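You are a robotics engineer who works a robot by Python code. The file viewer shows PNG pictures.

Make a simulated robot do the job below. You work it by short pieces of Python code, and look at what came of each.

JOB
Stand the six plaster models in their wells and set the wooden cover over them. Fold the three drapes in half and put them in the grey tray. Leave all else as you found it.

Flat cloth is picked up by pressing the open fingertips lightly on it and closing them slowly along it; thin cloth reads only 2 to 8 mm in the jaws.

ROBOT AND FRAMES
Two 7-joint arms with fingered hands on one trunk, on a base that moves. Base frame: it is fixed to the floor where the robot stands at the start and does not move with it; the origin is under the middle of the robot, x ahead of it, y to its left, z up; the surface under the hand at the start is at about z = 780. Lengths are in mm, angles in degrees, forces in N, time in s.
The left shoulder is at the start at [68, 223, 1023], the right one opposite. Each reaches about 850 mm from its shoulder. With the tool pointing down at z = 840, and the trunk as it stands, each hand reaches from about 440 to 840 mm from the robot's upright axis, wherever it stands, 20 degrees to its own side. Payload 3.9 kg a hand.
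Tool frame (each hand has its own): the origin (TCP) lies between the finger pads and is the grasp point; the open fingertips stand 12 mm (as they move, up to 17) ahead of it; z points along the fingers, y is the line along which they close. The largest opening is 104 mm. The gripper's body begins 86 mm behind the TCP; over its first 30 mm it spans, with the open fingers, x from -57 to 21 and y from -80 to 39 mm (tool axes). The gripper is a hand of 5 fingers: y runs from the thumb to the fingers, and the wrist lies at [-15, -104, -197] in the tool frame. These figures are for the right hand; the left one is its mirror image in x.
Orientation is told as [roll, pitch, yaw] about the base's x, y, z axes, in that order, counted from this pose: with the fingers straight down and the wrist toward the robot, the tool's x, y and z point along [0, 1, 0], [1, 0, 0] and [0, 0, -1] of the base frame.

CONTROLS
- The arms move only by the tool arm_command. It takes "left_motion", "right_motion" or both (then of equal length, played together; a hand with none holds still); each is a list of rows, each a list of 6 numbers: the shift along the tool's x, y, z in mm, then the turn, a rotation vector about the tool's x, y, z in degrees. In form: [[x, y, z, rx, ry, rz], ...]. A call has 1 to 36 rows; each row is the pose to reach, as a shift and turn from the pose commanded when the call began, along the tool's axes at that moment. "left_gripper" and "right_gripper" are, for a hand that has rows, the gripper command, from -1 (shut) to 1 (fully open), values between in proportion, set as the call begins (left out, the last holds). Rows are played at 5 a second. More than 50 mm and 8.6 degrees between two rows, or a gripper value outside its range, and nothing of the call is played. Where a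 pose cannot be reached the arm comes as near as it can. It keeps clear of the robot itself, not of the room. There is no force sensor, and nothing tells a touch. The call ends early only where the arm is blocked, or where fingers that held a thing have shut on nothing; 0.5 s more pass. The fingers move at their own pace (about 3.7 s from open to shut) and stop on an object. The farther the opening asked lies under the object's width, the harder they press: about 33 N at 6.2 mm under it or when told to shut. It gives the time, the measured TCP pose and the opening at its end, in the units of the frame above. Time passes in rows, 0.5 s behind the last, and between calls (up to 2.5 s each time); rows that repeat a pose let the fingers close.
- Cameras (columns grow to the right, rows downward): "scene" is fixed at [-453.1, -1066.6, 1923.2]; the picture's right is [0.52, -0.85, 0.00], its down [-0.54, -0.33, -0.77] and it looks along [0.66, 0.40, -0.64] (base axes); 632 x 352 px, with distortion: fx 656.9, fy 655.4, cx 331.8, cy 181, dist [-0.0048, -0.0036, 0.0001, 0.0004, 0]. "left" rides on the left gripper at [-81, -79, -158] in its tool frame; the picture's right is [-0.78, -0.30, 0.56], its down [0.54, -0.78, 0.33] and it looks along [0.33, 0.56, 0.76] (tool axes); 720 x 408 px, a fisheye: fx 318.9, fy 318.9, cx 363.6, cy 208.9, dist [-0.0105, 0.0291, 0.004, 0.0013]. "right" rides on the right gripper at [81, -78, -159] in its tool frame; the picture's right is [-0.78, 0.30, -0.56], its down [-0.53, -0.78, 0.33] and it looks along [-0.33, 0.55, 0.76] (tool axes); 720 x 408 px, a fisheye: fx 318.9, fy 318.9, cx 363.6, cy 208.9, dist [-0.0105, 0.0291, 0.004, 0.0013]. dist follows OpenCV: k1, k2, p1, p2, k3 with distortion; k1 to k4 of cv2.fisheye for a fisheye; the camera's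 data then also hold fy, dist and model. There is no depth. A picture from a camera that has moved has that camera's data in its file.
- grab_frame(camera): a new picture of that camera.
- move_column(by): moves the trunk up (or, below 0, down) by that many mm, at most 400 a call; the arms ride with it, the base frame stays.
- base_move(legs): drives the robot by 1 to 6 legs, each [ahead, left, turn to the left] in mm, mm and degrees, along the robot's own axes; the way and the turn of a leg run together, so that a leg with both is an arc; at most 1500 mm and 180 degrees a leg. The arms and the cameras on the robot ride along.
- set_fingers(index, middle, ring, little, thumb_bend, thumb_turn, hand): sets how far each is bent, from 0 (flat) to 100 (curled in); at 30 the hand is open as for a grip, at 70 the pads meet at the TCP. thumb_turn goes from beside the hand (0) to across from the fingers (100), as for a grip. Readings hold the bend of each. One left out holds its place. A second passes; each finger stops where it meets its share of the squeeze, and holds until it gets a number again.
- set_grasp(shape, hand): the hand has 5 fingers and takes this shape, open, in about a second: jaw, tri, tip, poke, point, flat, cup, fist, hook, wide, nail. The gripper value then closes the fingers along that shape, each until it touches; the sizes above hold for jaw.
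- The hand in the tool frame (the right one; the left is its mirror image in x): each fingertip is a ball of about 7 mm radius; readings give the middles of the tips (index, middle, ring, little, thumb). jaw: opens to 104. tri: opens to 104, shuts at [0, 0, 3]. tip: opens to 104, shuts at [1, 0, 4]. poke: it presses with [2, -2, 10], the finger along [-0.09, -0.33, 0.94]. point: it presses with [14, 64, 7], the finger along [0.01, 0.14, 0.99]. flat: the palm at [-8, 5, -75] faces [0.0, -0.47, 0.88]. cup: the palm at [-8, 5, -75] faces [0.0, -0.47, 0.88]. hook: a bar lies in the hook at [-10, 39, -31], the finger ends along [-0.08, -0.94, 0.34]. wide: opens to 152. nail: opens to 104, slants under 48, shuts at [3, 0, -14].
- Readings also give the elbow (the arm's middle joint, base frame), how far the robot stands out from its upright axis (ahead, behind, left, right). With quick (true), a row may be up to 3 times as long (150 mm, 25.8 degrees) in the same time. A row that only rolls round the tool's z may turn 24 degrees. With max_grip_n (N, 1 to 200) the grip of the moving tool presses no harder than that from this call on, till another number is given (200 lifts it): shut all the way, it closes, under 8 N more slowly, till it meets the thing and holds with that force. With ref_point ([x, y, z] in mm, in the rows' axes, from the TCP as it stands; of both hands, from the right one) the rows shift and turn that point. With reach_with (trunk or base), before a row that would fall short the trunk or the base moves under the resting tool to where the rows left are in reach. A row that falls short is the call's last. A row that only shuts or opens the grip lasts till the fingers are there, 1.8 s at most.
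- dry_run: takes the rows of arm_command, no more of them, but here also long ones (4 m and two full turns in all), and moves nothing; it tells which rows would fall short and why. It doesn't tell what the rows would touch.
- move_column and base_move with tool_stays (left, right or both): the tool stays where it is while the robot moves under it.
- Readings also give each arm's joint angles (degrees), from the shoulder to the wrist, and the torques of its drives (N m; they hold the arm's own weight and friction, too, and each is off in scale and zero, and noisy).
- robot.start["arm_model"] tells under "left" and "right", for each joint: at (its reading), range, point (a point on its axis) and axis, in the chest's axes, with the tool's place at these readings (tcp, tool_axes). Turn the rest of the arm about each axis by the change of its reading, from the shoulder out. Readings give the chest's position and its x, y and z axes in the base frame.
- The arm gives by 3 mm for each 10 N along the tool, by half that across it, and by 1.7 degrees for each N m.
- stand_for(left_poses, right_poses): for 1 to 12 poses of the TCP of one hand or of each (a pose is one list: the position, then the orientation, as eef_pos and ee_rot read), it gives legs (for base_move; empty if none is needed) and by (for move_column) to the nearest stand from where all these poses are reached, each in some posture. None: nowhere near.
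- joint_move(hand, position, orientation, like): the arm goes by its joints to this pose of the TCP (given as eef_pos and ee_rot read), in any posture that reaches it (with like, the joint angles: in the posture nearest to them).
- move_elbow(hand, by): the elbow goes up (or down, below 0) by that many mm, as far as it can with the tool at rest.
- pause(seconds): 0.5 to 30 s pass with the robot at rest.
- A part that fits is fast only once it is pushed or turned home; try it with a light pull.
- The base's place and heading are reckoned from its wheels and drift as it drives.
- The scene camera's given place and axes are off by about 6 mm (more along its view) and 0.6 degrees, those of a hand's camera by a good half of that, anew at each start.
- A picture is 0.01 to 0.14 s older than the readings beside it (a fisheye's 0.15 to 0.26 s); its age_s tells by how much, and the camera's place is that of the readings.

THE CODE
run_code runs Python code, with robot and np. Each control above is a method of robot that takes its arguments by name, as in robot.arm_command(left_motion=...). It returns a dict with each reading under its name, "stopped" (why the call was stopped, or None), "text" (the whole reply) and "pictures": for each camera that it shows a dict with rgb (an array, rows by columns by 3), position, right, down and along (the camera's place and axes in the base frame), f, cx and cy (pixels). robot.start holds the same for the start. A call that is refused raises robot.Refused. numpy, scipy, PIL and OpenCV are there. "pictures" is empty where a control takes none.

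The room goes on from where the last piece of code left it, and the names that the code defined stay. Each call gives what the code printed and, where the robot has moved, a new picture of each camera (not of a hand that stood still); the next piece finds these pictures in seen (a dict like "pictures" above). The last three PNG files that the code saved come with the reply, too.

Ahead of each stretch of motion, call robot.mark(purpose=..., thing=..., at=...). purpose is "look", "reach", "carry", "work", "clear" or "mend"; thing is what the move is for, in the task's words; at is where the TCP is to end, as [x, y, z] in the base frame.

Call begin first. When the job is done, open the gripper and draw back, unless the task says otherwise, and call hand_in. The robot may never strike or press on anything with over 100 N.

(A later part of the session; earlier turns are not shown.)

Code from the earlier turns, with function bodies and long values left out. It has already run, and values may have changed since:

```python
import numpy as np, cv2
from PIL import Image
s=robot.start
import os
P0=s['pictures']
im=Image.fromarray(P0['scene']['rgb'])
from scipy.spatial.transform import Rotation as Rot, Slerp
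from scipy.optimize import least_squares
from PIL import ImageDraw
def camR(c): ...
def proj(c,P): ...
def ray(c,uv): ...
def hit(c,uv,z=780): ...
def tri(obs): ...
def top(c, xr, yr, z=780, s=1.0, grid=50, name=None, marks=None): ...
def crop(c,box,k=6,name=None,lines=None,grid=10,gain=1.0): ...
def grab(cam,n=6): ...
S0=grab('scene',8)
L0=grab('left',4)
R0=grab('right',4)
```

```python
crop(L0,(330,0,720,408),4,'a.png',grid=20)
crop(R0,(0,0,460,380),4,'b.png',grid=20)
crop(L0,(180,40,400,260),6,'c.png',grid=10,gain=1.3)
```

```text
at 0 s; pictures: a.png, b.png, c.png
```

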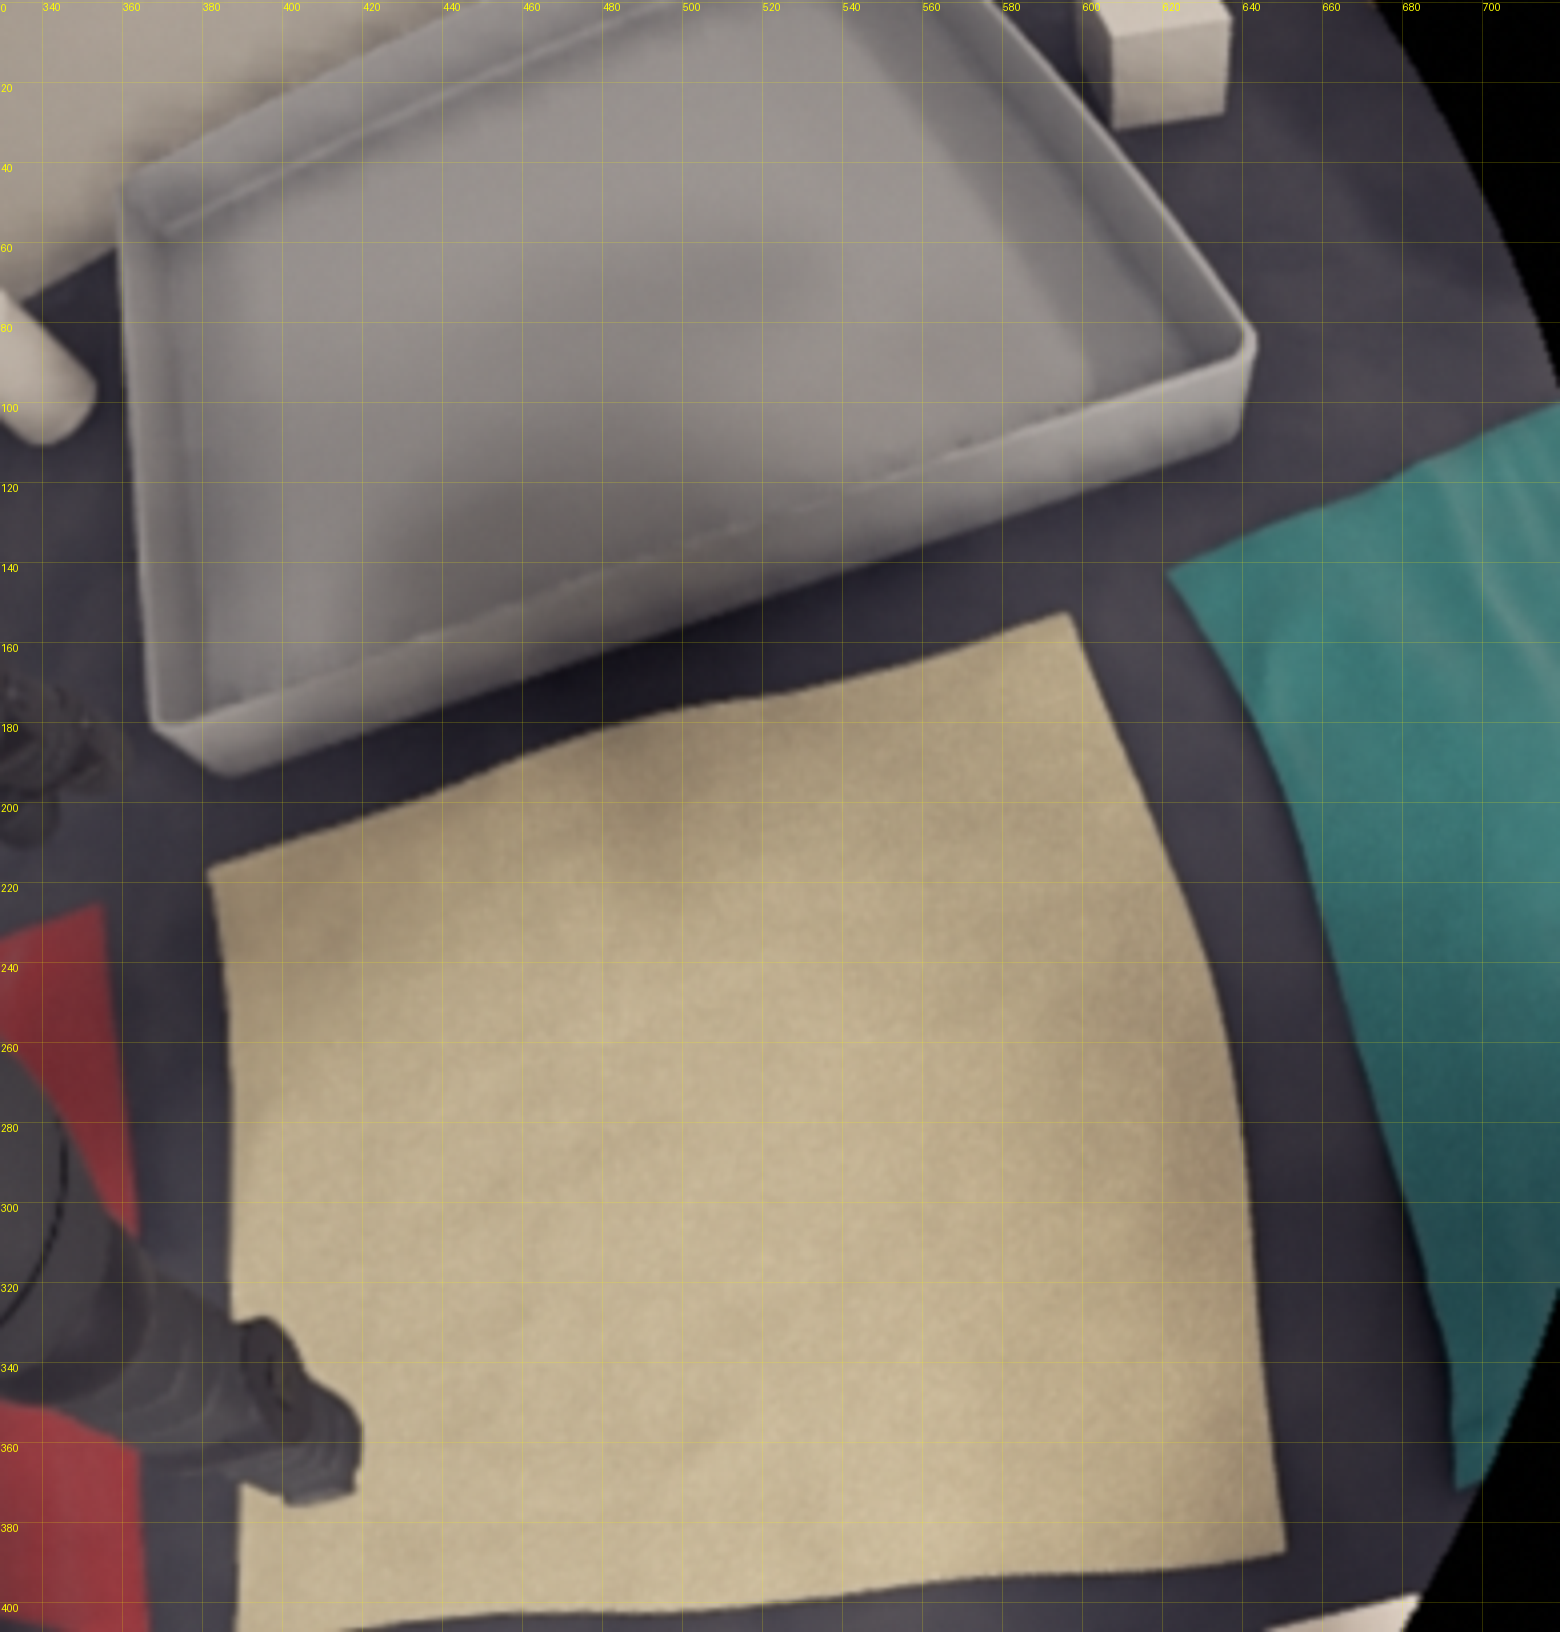

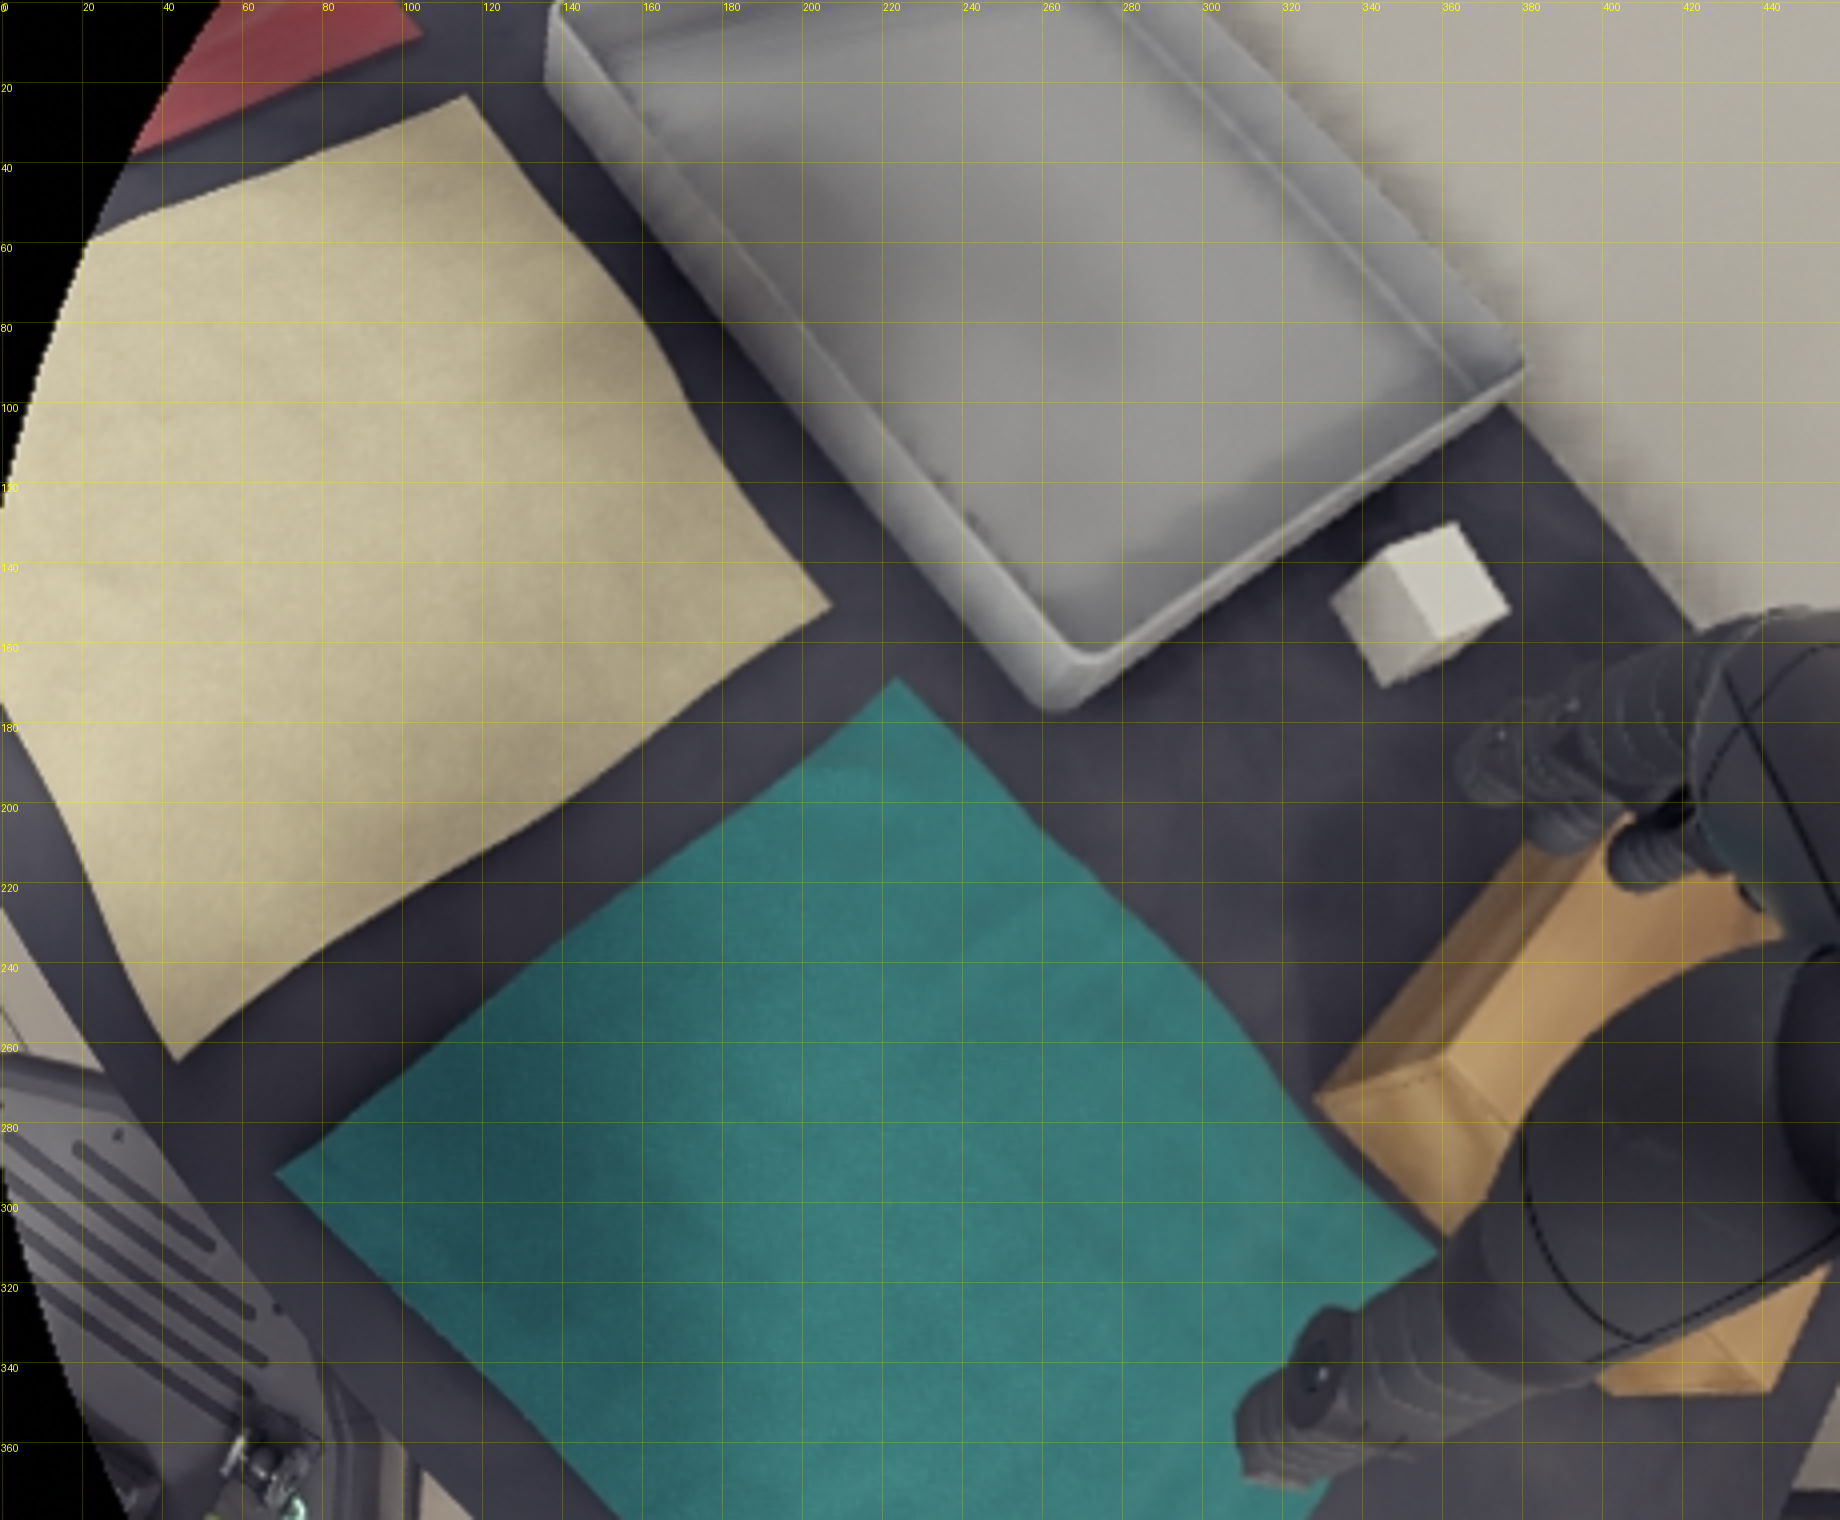

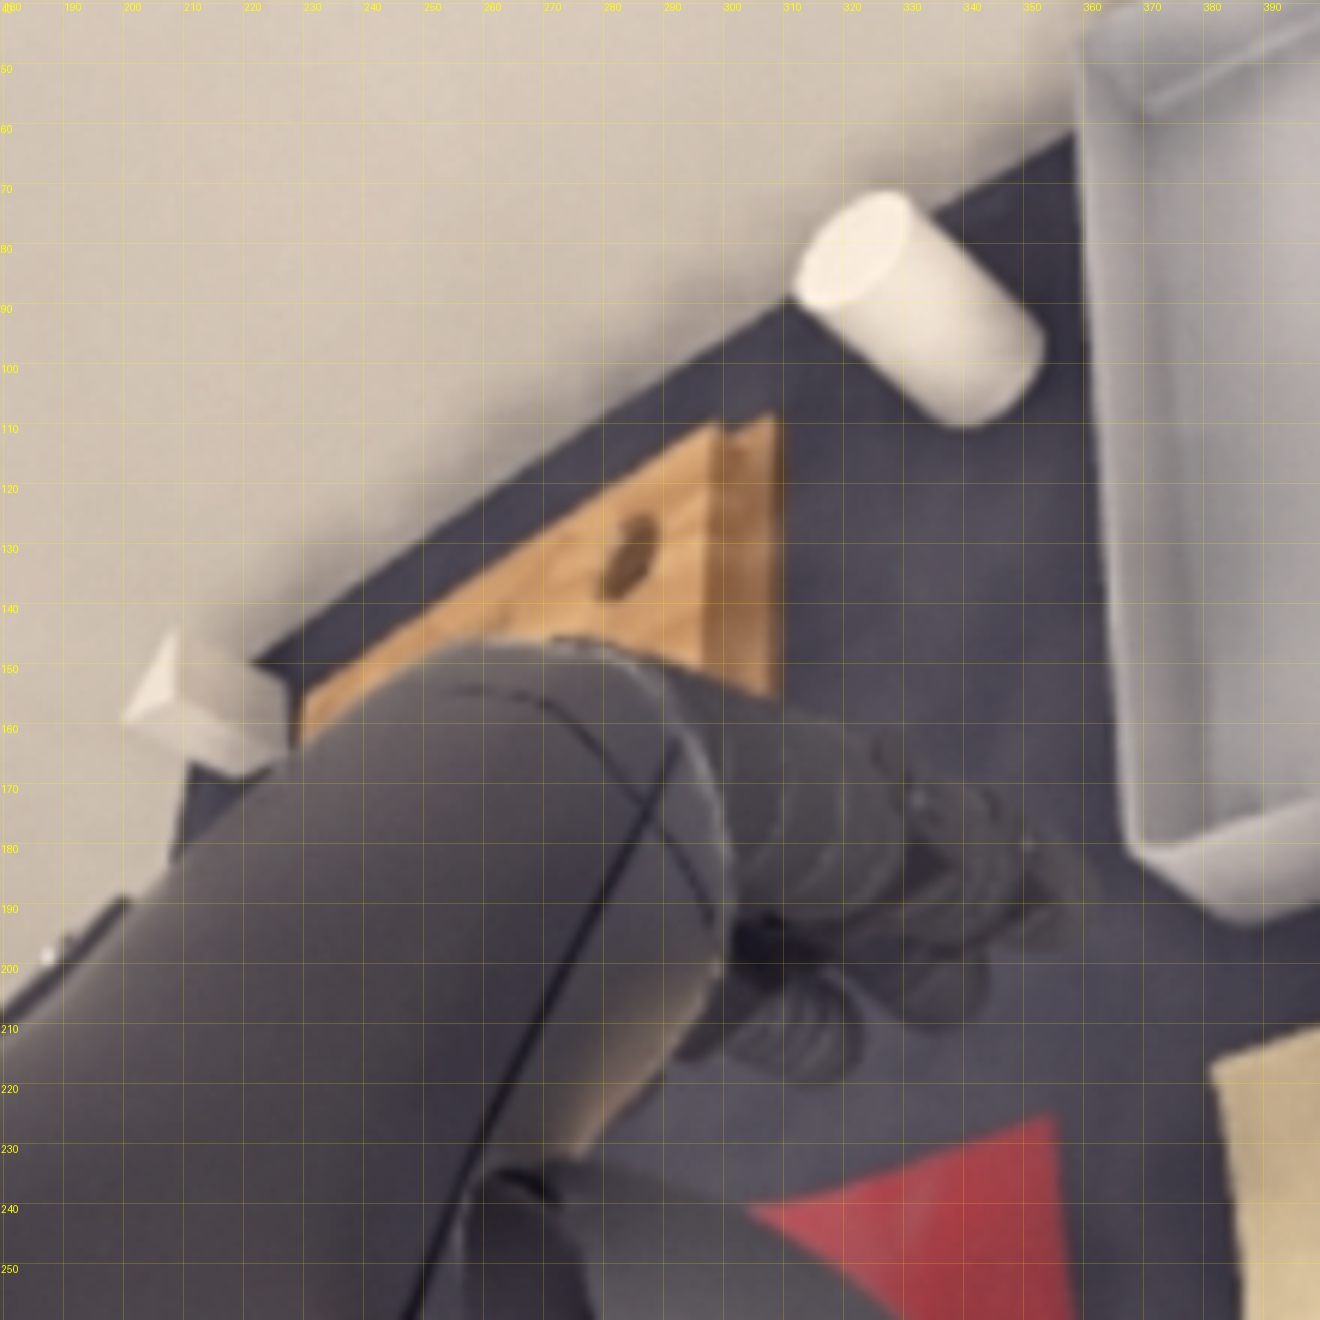

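```python
B0=np.array([[0,1,0],[1,0,0],[0,0,-1]],float).T
def toolR(rpy): return Rot.from_euler('xyz',rpy,degrees=True).as_matrix()@B0
def rpy_of(R): return Rot.from_matrix(R@B0.T).as_euler('xyz',degrees=True)
CAL={'scene':np.zeros(6),'left':np.zeros(6),'right':np.zeros(6)}
def corr(c,k):
    # k: rotation vector (deg) and shift (mm), both in camera axes
    R=camR(c); U,_,V=np.linalg.svd(R); R=U@V
    Rn=Rot.from_rotvec(np.radians(k[:3])).as_matrix()@R
    o=dict(c); o['right'],o['down'],o['along']=Rn; o['position']=np.array(c['position'])+k[3:]@R
    return o
IM={'S0':('scene',S0),'L0':('left',L0),'R0':('right',R0)}
OBS={
'redFR':{'S0':(210.8,135.3),'L0':(355,225),'R0':(105.5,8.5)},
'yelFL':{'S0':(220,142.5),'L0':(381.3,217),'R0':(116,23)},
'yelFR':{'S0':(281.7,197.3),'L0':(596.8,152.3),'R0':(207.8,150.8)},
'yelNR':{'L0':(651,387.5),'R0':(43.8,265.3)},
'teaFL':{'S0':(290.3,203.3),'L0':(621,142.8),'R0':(223.8,168.5)},
'teaNL':{'L0':(693.5,372),'R0':(68,293)},
'teaFR':{'S0':(371.9,268.9),'R0':(359.5,312.5)},
'cuTNL':{'S0':(362.3,176.9),'L0':(607.5,8.8),'R0':(345.8,136.8)},
'cuTNR':{'S0':(371.3,186.7),'L0':(637.5,3.8),'R0':(359.8,159.8)},
'cuTFL':{'S0':(377.1,171.3),'R0':(363.8,129.8)},
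'cuTFR':{'S0':(386.3,181.1),'R0':(377.3,152)},
'cuBNL':{'S0':(362.3,189.5),'L0':(608,32),'R0':(331.8,149.5)},
'cuBNR':{'S0':(371.1,199.7),'L0':(635.8,27.8),'R0':(345,171.5)},
'coBNL':{'S0':(348.9,246.7),'R0':(327.8,274.5)},
'coTNL':{'S0':(349.9,220.9),'R0':(361.3,262.5)},
'coTNR':{'S0':(403.5,272.5),'R0':(442.5,347.5)},
'cylT':{'S0':(279.8,82.7),'L0':(321.7,81)},
'wellS':{'S0':(248.5,79.3),'L0':(284.5,132.3)},
'bTFR':{'S0':(265.7,80.5),'L0':(298.7,109.7)},
'bTFL':{'S0':(222.8,52.2),'L0':(230.3,155.3)},
'triR':{'S0':(223.7,30),'L0':(208.8,144.2)},
'triL':{'S0':(209.3,30),'L0':(199.5,159.5)},
'triN':{'S0':(214.5,36.2),'L0':(208.7,156.2)},
}
def BA(OBS,IM,flat=(),sig=0.5):
    names=list(OBS); cams=['scene','left','right']
    X0=[tri([(corr(IM[i][1],CAL[IM[i][0]]),uv) for i,uv in OBS[n].items()])[0] for n in names]
    x0=np.concatenate([np.concatenate([CAL[c] for c in cams]),[780],np.ravel(X0)])
    def res(x):
        K={c:x[6*i:6*i+6] for i,c in enumerate(cams)}; zt=x[18]; X=x[19:].reshape(-1,3)
        C={i:corr(c,K[k]) for i,(k,c) in IM.items()}; r=[]
        for n,P in zip(names,X):
            for i,uv in OBS[n].items(): r+=list((proj(C[i],P)[0]-uv)/sig)
        for n,dz,sg in flat: r.append((X[names.index(n)][2]-zt-dz)/sg)
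        r+=list(K['scene']/[.6,.6,.6,6,6,10])+list(K['left']/[.3,.3,.3,3,3,3])+list(K['right']/[.3,.3,.3,3,3,3])+[(zt-780)/6]
        return np.array(r)
    o=least_squares(res,x0,loss='soft_l1'); x=o.x
    K={c:x[6*i:6*i+6] for i,c in enumerate(cams)}; X=dict(zip(names,x[19:].reshape(-1,3)))
    for c in cams: print(c,np.round(K[c],2).tolist())
    print('table',x[18])
    for n in names: print(n,X[n],{i:np.round(proj(corr(IM[i][1],K[IM[i][0]]),X[n])[0]-uv,1).tolist() for i,uv in OBS[n].items()})
    return K,X,x[18]
flat=[(n,2,1.5) for n in ['redFR','yelFL','yelFR','yelNR','teaFL','teaNL','teaFR']]+[(n,0,.5) for n in ['cuBNL','cuBNR','coBNL']]
K,X,zt=BA(OBS,IM,flat)
```

```text
scene [0.74, 0.26, 0.55, -0.33, -0.16, 5.95]
left [-0.06, -0.16, -0.1, -0.76, 0.5, 5.18]
right [-0.27, -0.16, 0.01, 3.1, 1.92, -2.05]
table 780.1484117745522
redFR [675.1  51.2 782.3] {'S0': [0.4, 0.2], 'L0': [-0.0, 0.1], 'R0': [-0.0, -0.2]}
yelFL [661.5   7.4 782.2] {'S0': [-0.1, 0.2], 'L0': [-0.0, -0.1], 'R0': [-0.1, -0.0]}
yelFR [ 564.9 -278.9  782.5] {'S0': [-0.1, -0.3], 'L0': [-0.2, 0.0], 'R0': [0.1, 0.4]}
yelNR [ 315.7 -189.4  781.5] {'L0': [0.1, -0.1], 'R0': [-0.2, -0.0]}
teaFL [ 556.4 -312.6  782.4] {'S0': [0.1, 0.2], 'L0': [0.0, -0.1], 'R0': [-0.2, -0.0]}
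teaNL [ 306.8 -233.9  783.5] {'L0': [-0.2, 0.1], 'R0': [0.3, 0.1]}
teaFR [ 477.6 -594.2  774.1] {'S0': [-1.4, -0.1], 'R0': [0.6, 0.0]}
cuTNL [ 704.8 -439.9  824.1] {'S0': [0.4, -0.0], 'L0': [0.1, -0.1], 'R0': [-0.5, -0.1]}
cuTNR [ 682.1 -478.5  824.6] {'S0': [0.1, 0.1], 'L0': [0.1, -0.0], 'R0': [-0.1, -0.1]}
cuTFL [ 741.6 -462.   827.6] {'S0': [0.0, -0.1], 'R0': [-0.1, 0.1]}
cuTFR [ 719.7 -501.   826.4] {'S0': [-0.1, 0.1], 'R0': [0.1, -0.1]}
cuBNL [ 704.5 -439.7  780.1] {'S0': [-0.2, 0.2], 'L0': [-0.1, -0.0], 'R0': [0.2, -0.0]}
cuBNR [ 682.  -478.6  780.1] {'S0': [-0.4, 0.0], 'L0': [-0.0, 0.1], 'R0': [0.4, -0.0]}
coBNL [ 504.6 -519.2  780.3] {'S0': [-0.0, 0.7], 'R0': [-0.0, -0.2]}
coTNL [ 504.7 -519.5  868.1] {'S0': [-0.1, 0.1], 'R0': [0.0, -0.0]}
coTNR [ 451.3 -688.3  867.5] {'S0': [0.8, -7.8], 'R0': [-0.4, 0.4]}
cylT [931.3 -14.8 850.2] {'S0': [-0.0, -0.1], 'L0': [0.0, 0.0]}
wellS [946.1 121.  809. ] {'S0': [0.0, 0.2], 'L0': [-0.1, -0.0]}
bTFR [972.3  72.2 809.7] {'S0': [-0.0, -0.6], 'L0': [0.2, 0.1]}
bTFL [1032.8  297.3  814.1] {'S0': [-0.1, -0.1], 'L0': [0.1, -0.0]}
triR [1118.7  359.7  841.5] {'S0': [-0.0, -0.0], 'L0': [0.0, -0.0]}
triL [1078.6  389.4  850.7] {'S0': [0.0, 0.0], 'L0': [-0.0, 0.0]}
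triN [1063.6  354.3  843.4] {'S0': [0.1, 0.1], 'L0': [-0.1, 0.0]}
at 0 s; pictures: none, as the robot has not moved
```

```python
del OBS['coTNR'], OBS['teaFR']
K,X,zt=BA(OBS,IM,[f for f in flat if f[0] in OBS]); CAL.update(K)
S=corr(S0,CAL['scene'])
top(S,(150,1250),(-900,750),s=1,name='a.png')
top(S,(800,1150),(0,450),z=810,s=3,name='b.png')
for n,uv,z in [('table FR',(541.3,244.5),780),('table FL',(220,35.5),780),('table NL',(49,103),780),('near edge',(240,308),780),
 ('coTNL',(349.9,220.9),868),('coTFL',(426.3,174.5),868),('coTFR',(481.3,210.9),868),('coBNR',(402.1,290.3),780),('coBFR',(476.3,237.5),780),
 ('bTNR',(225.3,97.8),810),('bTNL',(182.8,68.2),810),('bTFL',(222.8,52.2),810),('bTFR',(265.7,80.5),810),('plNR',(224,107.5),780),('plFR',(271.2,86),780),
 ('smallcyl base',(187.3,101),780),('prismB',(119.8,104.2),780),('prismB',(127,99.8),780),('prismB',(113.8,100),780),('hexB',(101.5,91.8),780),('hexB',(110,93),780),('triB',(216.7,52.2),780),('triB',(225.5,46),780),('triB',(211,44.5),780)]:
    print(n,hit(S,uv,z)[0])
```

```text
scene [0.63, 0.24, 0.54, -1.3, 2.59, 4.61]
left [-0.06, -0.07, -0.09, -0.77, 0.42, 4.7]
right [-0.27, -0.07, 0.03, 3.69, 1.21, -1.87]
table 780.8702769350833
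redFR [675.2  51.6 783. ] {'S0': [0.4, 0.3], 'L0': [-0.0, 0.2], 'R0': [0.0, -0.2]}
yelFL [661.6   7.7 782.9] {'S0': [-0.1, 0.3], 'L0': [-0.0, -0.1], 'R0': [-0.0, -0.1]}
yelFR [ 565.  -278.5  783.1] {'S0': [-0.0, -0.5], 'L0': [-0.2, 0.0], 'R0': [0.1, 0.4]}
yelNR [ 316.  -189.2  782.2] {'L0': [0.1, -0.1], 'R0': [-0.2, -0.0]}
teaFL [ 556.5 -312.2  783. ] {'S0': [0.1, 0.1], 'L0': [-0.0, -0.1], 'R0': [-0.2, 0.0]}
teaNL [ 307.2 -233.7  784.2] {'L0': [-0.2, 0.1], 'R0': [0.2, 0.1]}
cuTNL [ 705.  -439.4  824.5] {'S0': [0.4, -0.1], 'L0': [0.1, -0.1], 'R0': [-0.5, -0.1]}
cuTNR [ 682.3 -478.1  824.9] {'S0': [0.0, -0.0], 'L0': [0.0, 0.0], 'R0': [-0.0, -0.0]}
cuTFL [ 742.3 -461.5  827.4] {'S0': [0.0, -0.1], 'R0': [-0.0, 0.1]}
cuTFR [ 720.4 -500.5  826.2] {'S0': [-0.0, 0.1], 'R0': [0.0, -0.1]}
cuBNL [ 704.5 -439.1  780.8] {'S0': [-0.4, 0.0], 'L0': [-0.0, -0.0], 'R0': [0.2, -0.0]}
cuBNR [ 682.  -478.   780.8] {'S0': [-0.6, -0.1], 'L0': [0.0, 0.1], 'R0': [0.5, -0.0]}
coBNL [ 504.9 -518.6  780.9] {'S0': [-0.0, 0.4], 'R0': [0.0, -0.1]}
coTNL [ 505.3 -519.2  868. ] {'S0': [0.1, -0.1], 'R0': [-0.0, 0.0]}
cylT [931.7 -14.3 851. ] {'S0': [-0.0, -0.0], 'L0': [0.0, 0.0]}
wellS [947.1 121.9 809.6] {'S0': [0.0, 0.2], 'L0': [-0.1, -0.1]}
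bTFR [973.2  73.  810.4] {'S0': [-0.0, -0.5], 'L0': [0.2, 0.1]}
bTFL [1035.5  299.9  813.9] {'S0': [-0.1, -0.1], 'L0': [0.1, -0.0]}
triR [1121.6  362.4  841.7] {'S0': [-0.0, -0.0], 'L0': [0.0, -0.0]}
triL [1081.4  392.2  850.9] {'S0': [-0.0, -0.0], 'L0': [0.0, -0.0]}
triN [1066.4  357.1  843.5] {'S0': [0.1, 0.1], 'L0': [-0.1, 0.0]}
table FR [ 761.8 -906.3  780. ]
table FL [1171.2  428.1  780. ]
table NL [539.6 593.4 780. ]
near edge [ 220.1 -412.4  780. ]
coTNL [ 504.9 -519.2  868. ]
coTFL [ 752.5 -594.5  868. ]
coTFR [ 699.9 -763.   868. ]
coBNR [ 454.1 -688.4  780. ]
coBFR [ 700.  -764.2  780. ]
bTNR [823.3 116.1 810. ]
bTNL [887.1 346.6 810. ]
bTFL [1040.3  303.9  810. ]
bTFR [971.4  71.6 810. ]
plNR [812.8 116.6 780. ]
plFR [992.2  67.2 780. ]
smallcyl base [779.6 236.9 780. ]
prismB [653.2 401.9 780. ]
prismB [683.2 401.3 780. ]
prismB [660.1 435.4 780. ]
hexB [673.  504.1 780. ]
hexB [682.5 475.9 780. ]
triB [1069.3  358.9  780. ]
triB [1120.6  361.3  780. ]
triB [1101.4  411.8  780. ]
at 0 s; pictures: a.png, b.png
```

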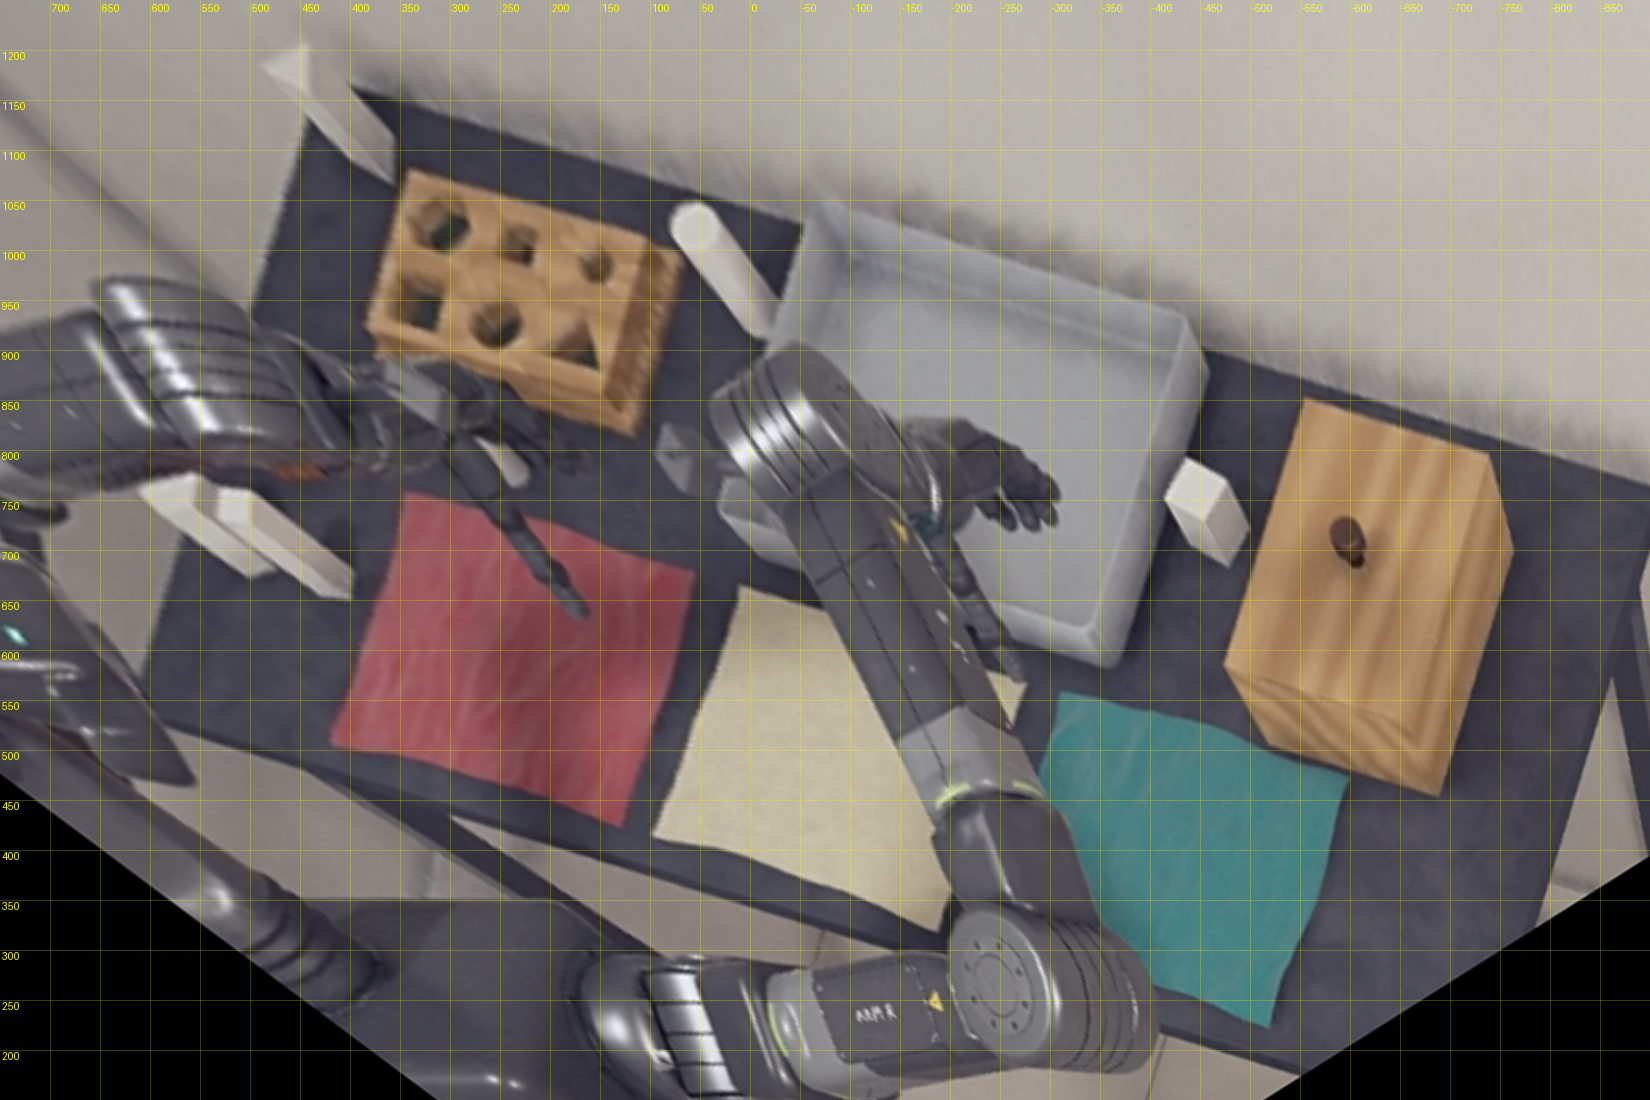

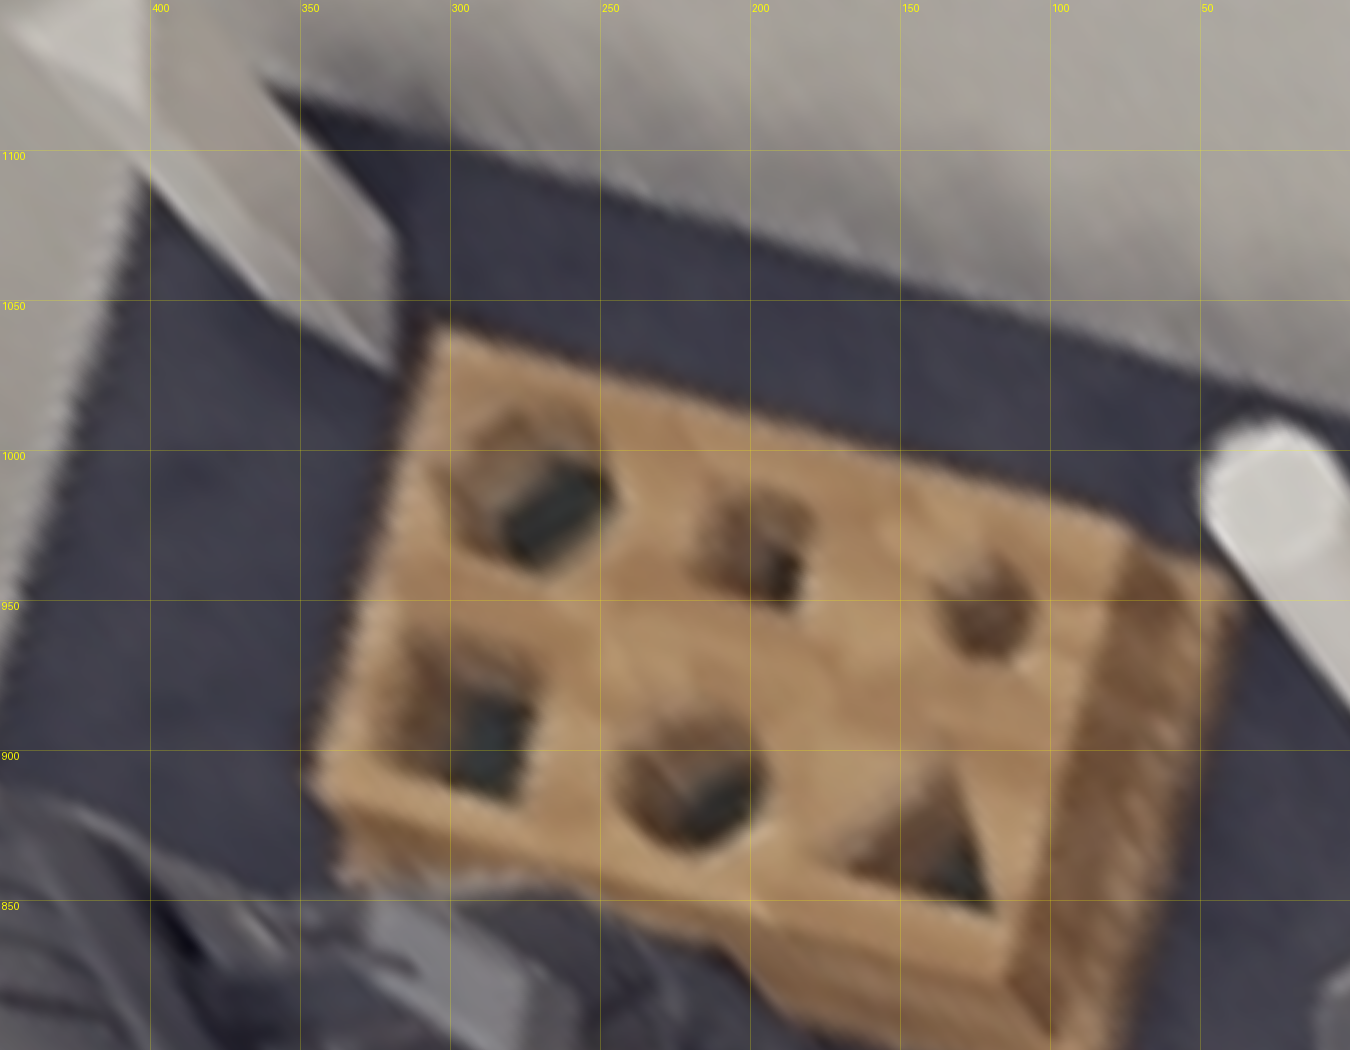

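```python
TH=-17.0
def Rz(a):
    a=np.radians(a); return np.array([[np.cos(a),-np.sin(a),0],[np.sin(a),np.cos(a),0],[0,0,1]])
def toT(P): return np.array(P,float)@Rz(TH)
def frT(P): return np.array(P,float)@Rz(TH).T
Rc=corr(R0,CAL['right']); Lc=corr(L0,CAL['left'])
for uv in [(433,340),(445,351),(62,164),(75,157)]: print('floor/wall',toT(hit(S,uv,0)[0]))
for z in (200,300):
  for uv in [(0,262),(28,270),(85,345),(103,365),(100,400)]: print('base',z,hit(Rc,uv,z)[0])
crop(S0,(0,100,316,352),5,'a.png',grid=20,gain=1.6)
crop(S0,(316,200,632,352),5,'b.png',grid=20,gain=1.3)
crop(R0,(0,200,200,408),6,'c.png',grid=20,gain=1.6)
for n,p,y in [('tri',[1097,377,835],-30),('hex',[700,492,835],-17),('wellhex',[986,275,850],-17)]:
    print(n,robot.stand_for(left_poses=[p+[0,0,y]])['text'])
print(robot.stand_for(right_poses=[[712,-470,812,0,0,-30]])['text'])
print(robot.stand_for(left_poses=[[1097,377,835,0,0,-30],[700,492,835,0,0,-17],[672,418,835,0,0,-17],[986,275,850,0,0,-17],[868,141,850,0,0,-17]],right_poses=[[910,298,830,0,0,-17],[931,-14,835,0,0,-17],[890,220,850,0,0,-17]])['text'])
```

```text
floor/wall [1074.  -327.9   -0. ]
floor/wall [1071.3 -386.3    0. ]
floor/wall [ 498.1 1472.4    0. ]
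floor/wall [ 566.8 1483.3    0. ]
base 200 [212.3 170.5 200. ]
base 200 [243.7  84.2 200. ]
base 200 [ 163.7 -168.9  200. ]
base 200 [ 141.8 -238.4  200. ]
base 200 [  49.6 -271.8  200. ]
base 300 [225.2 117.1 300. ]
base 300 [253.5  39.5 300. ]
base 300 [ 181.6 -187.9  300. ]
base 300 [ 161.9 -250.4  300. ]
base 300 [  79.  -280.4  300. ]
tri legs: [[375.0, 300.0, 0.0], [0.0, 0.0, -15.0]]
by: 0.0
hex legs: [[150.0, 0.0, 0.0]]
by: 0.0
wellhex legs: [[300.0, 75.0, 0.0], [0.0, 0.0, -15.0]]
by: 0.0
legs: [[75.0, -75.0, 0.0]]
by: 0.0
legs: [[450.0, 225.0, 0.0]]
by: 200.0
at 0 s; pictures: scene, a.png, b.png, c.png
```

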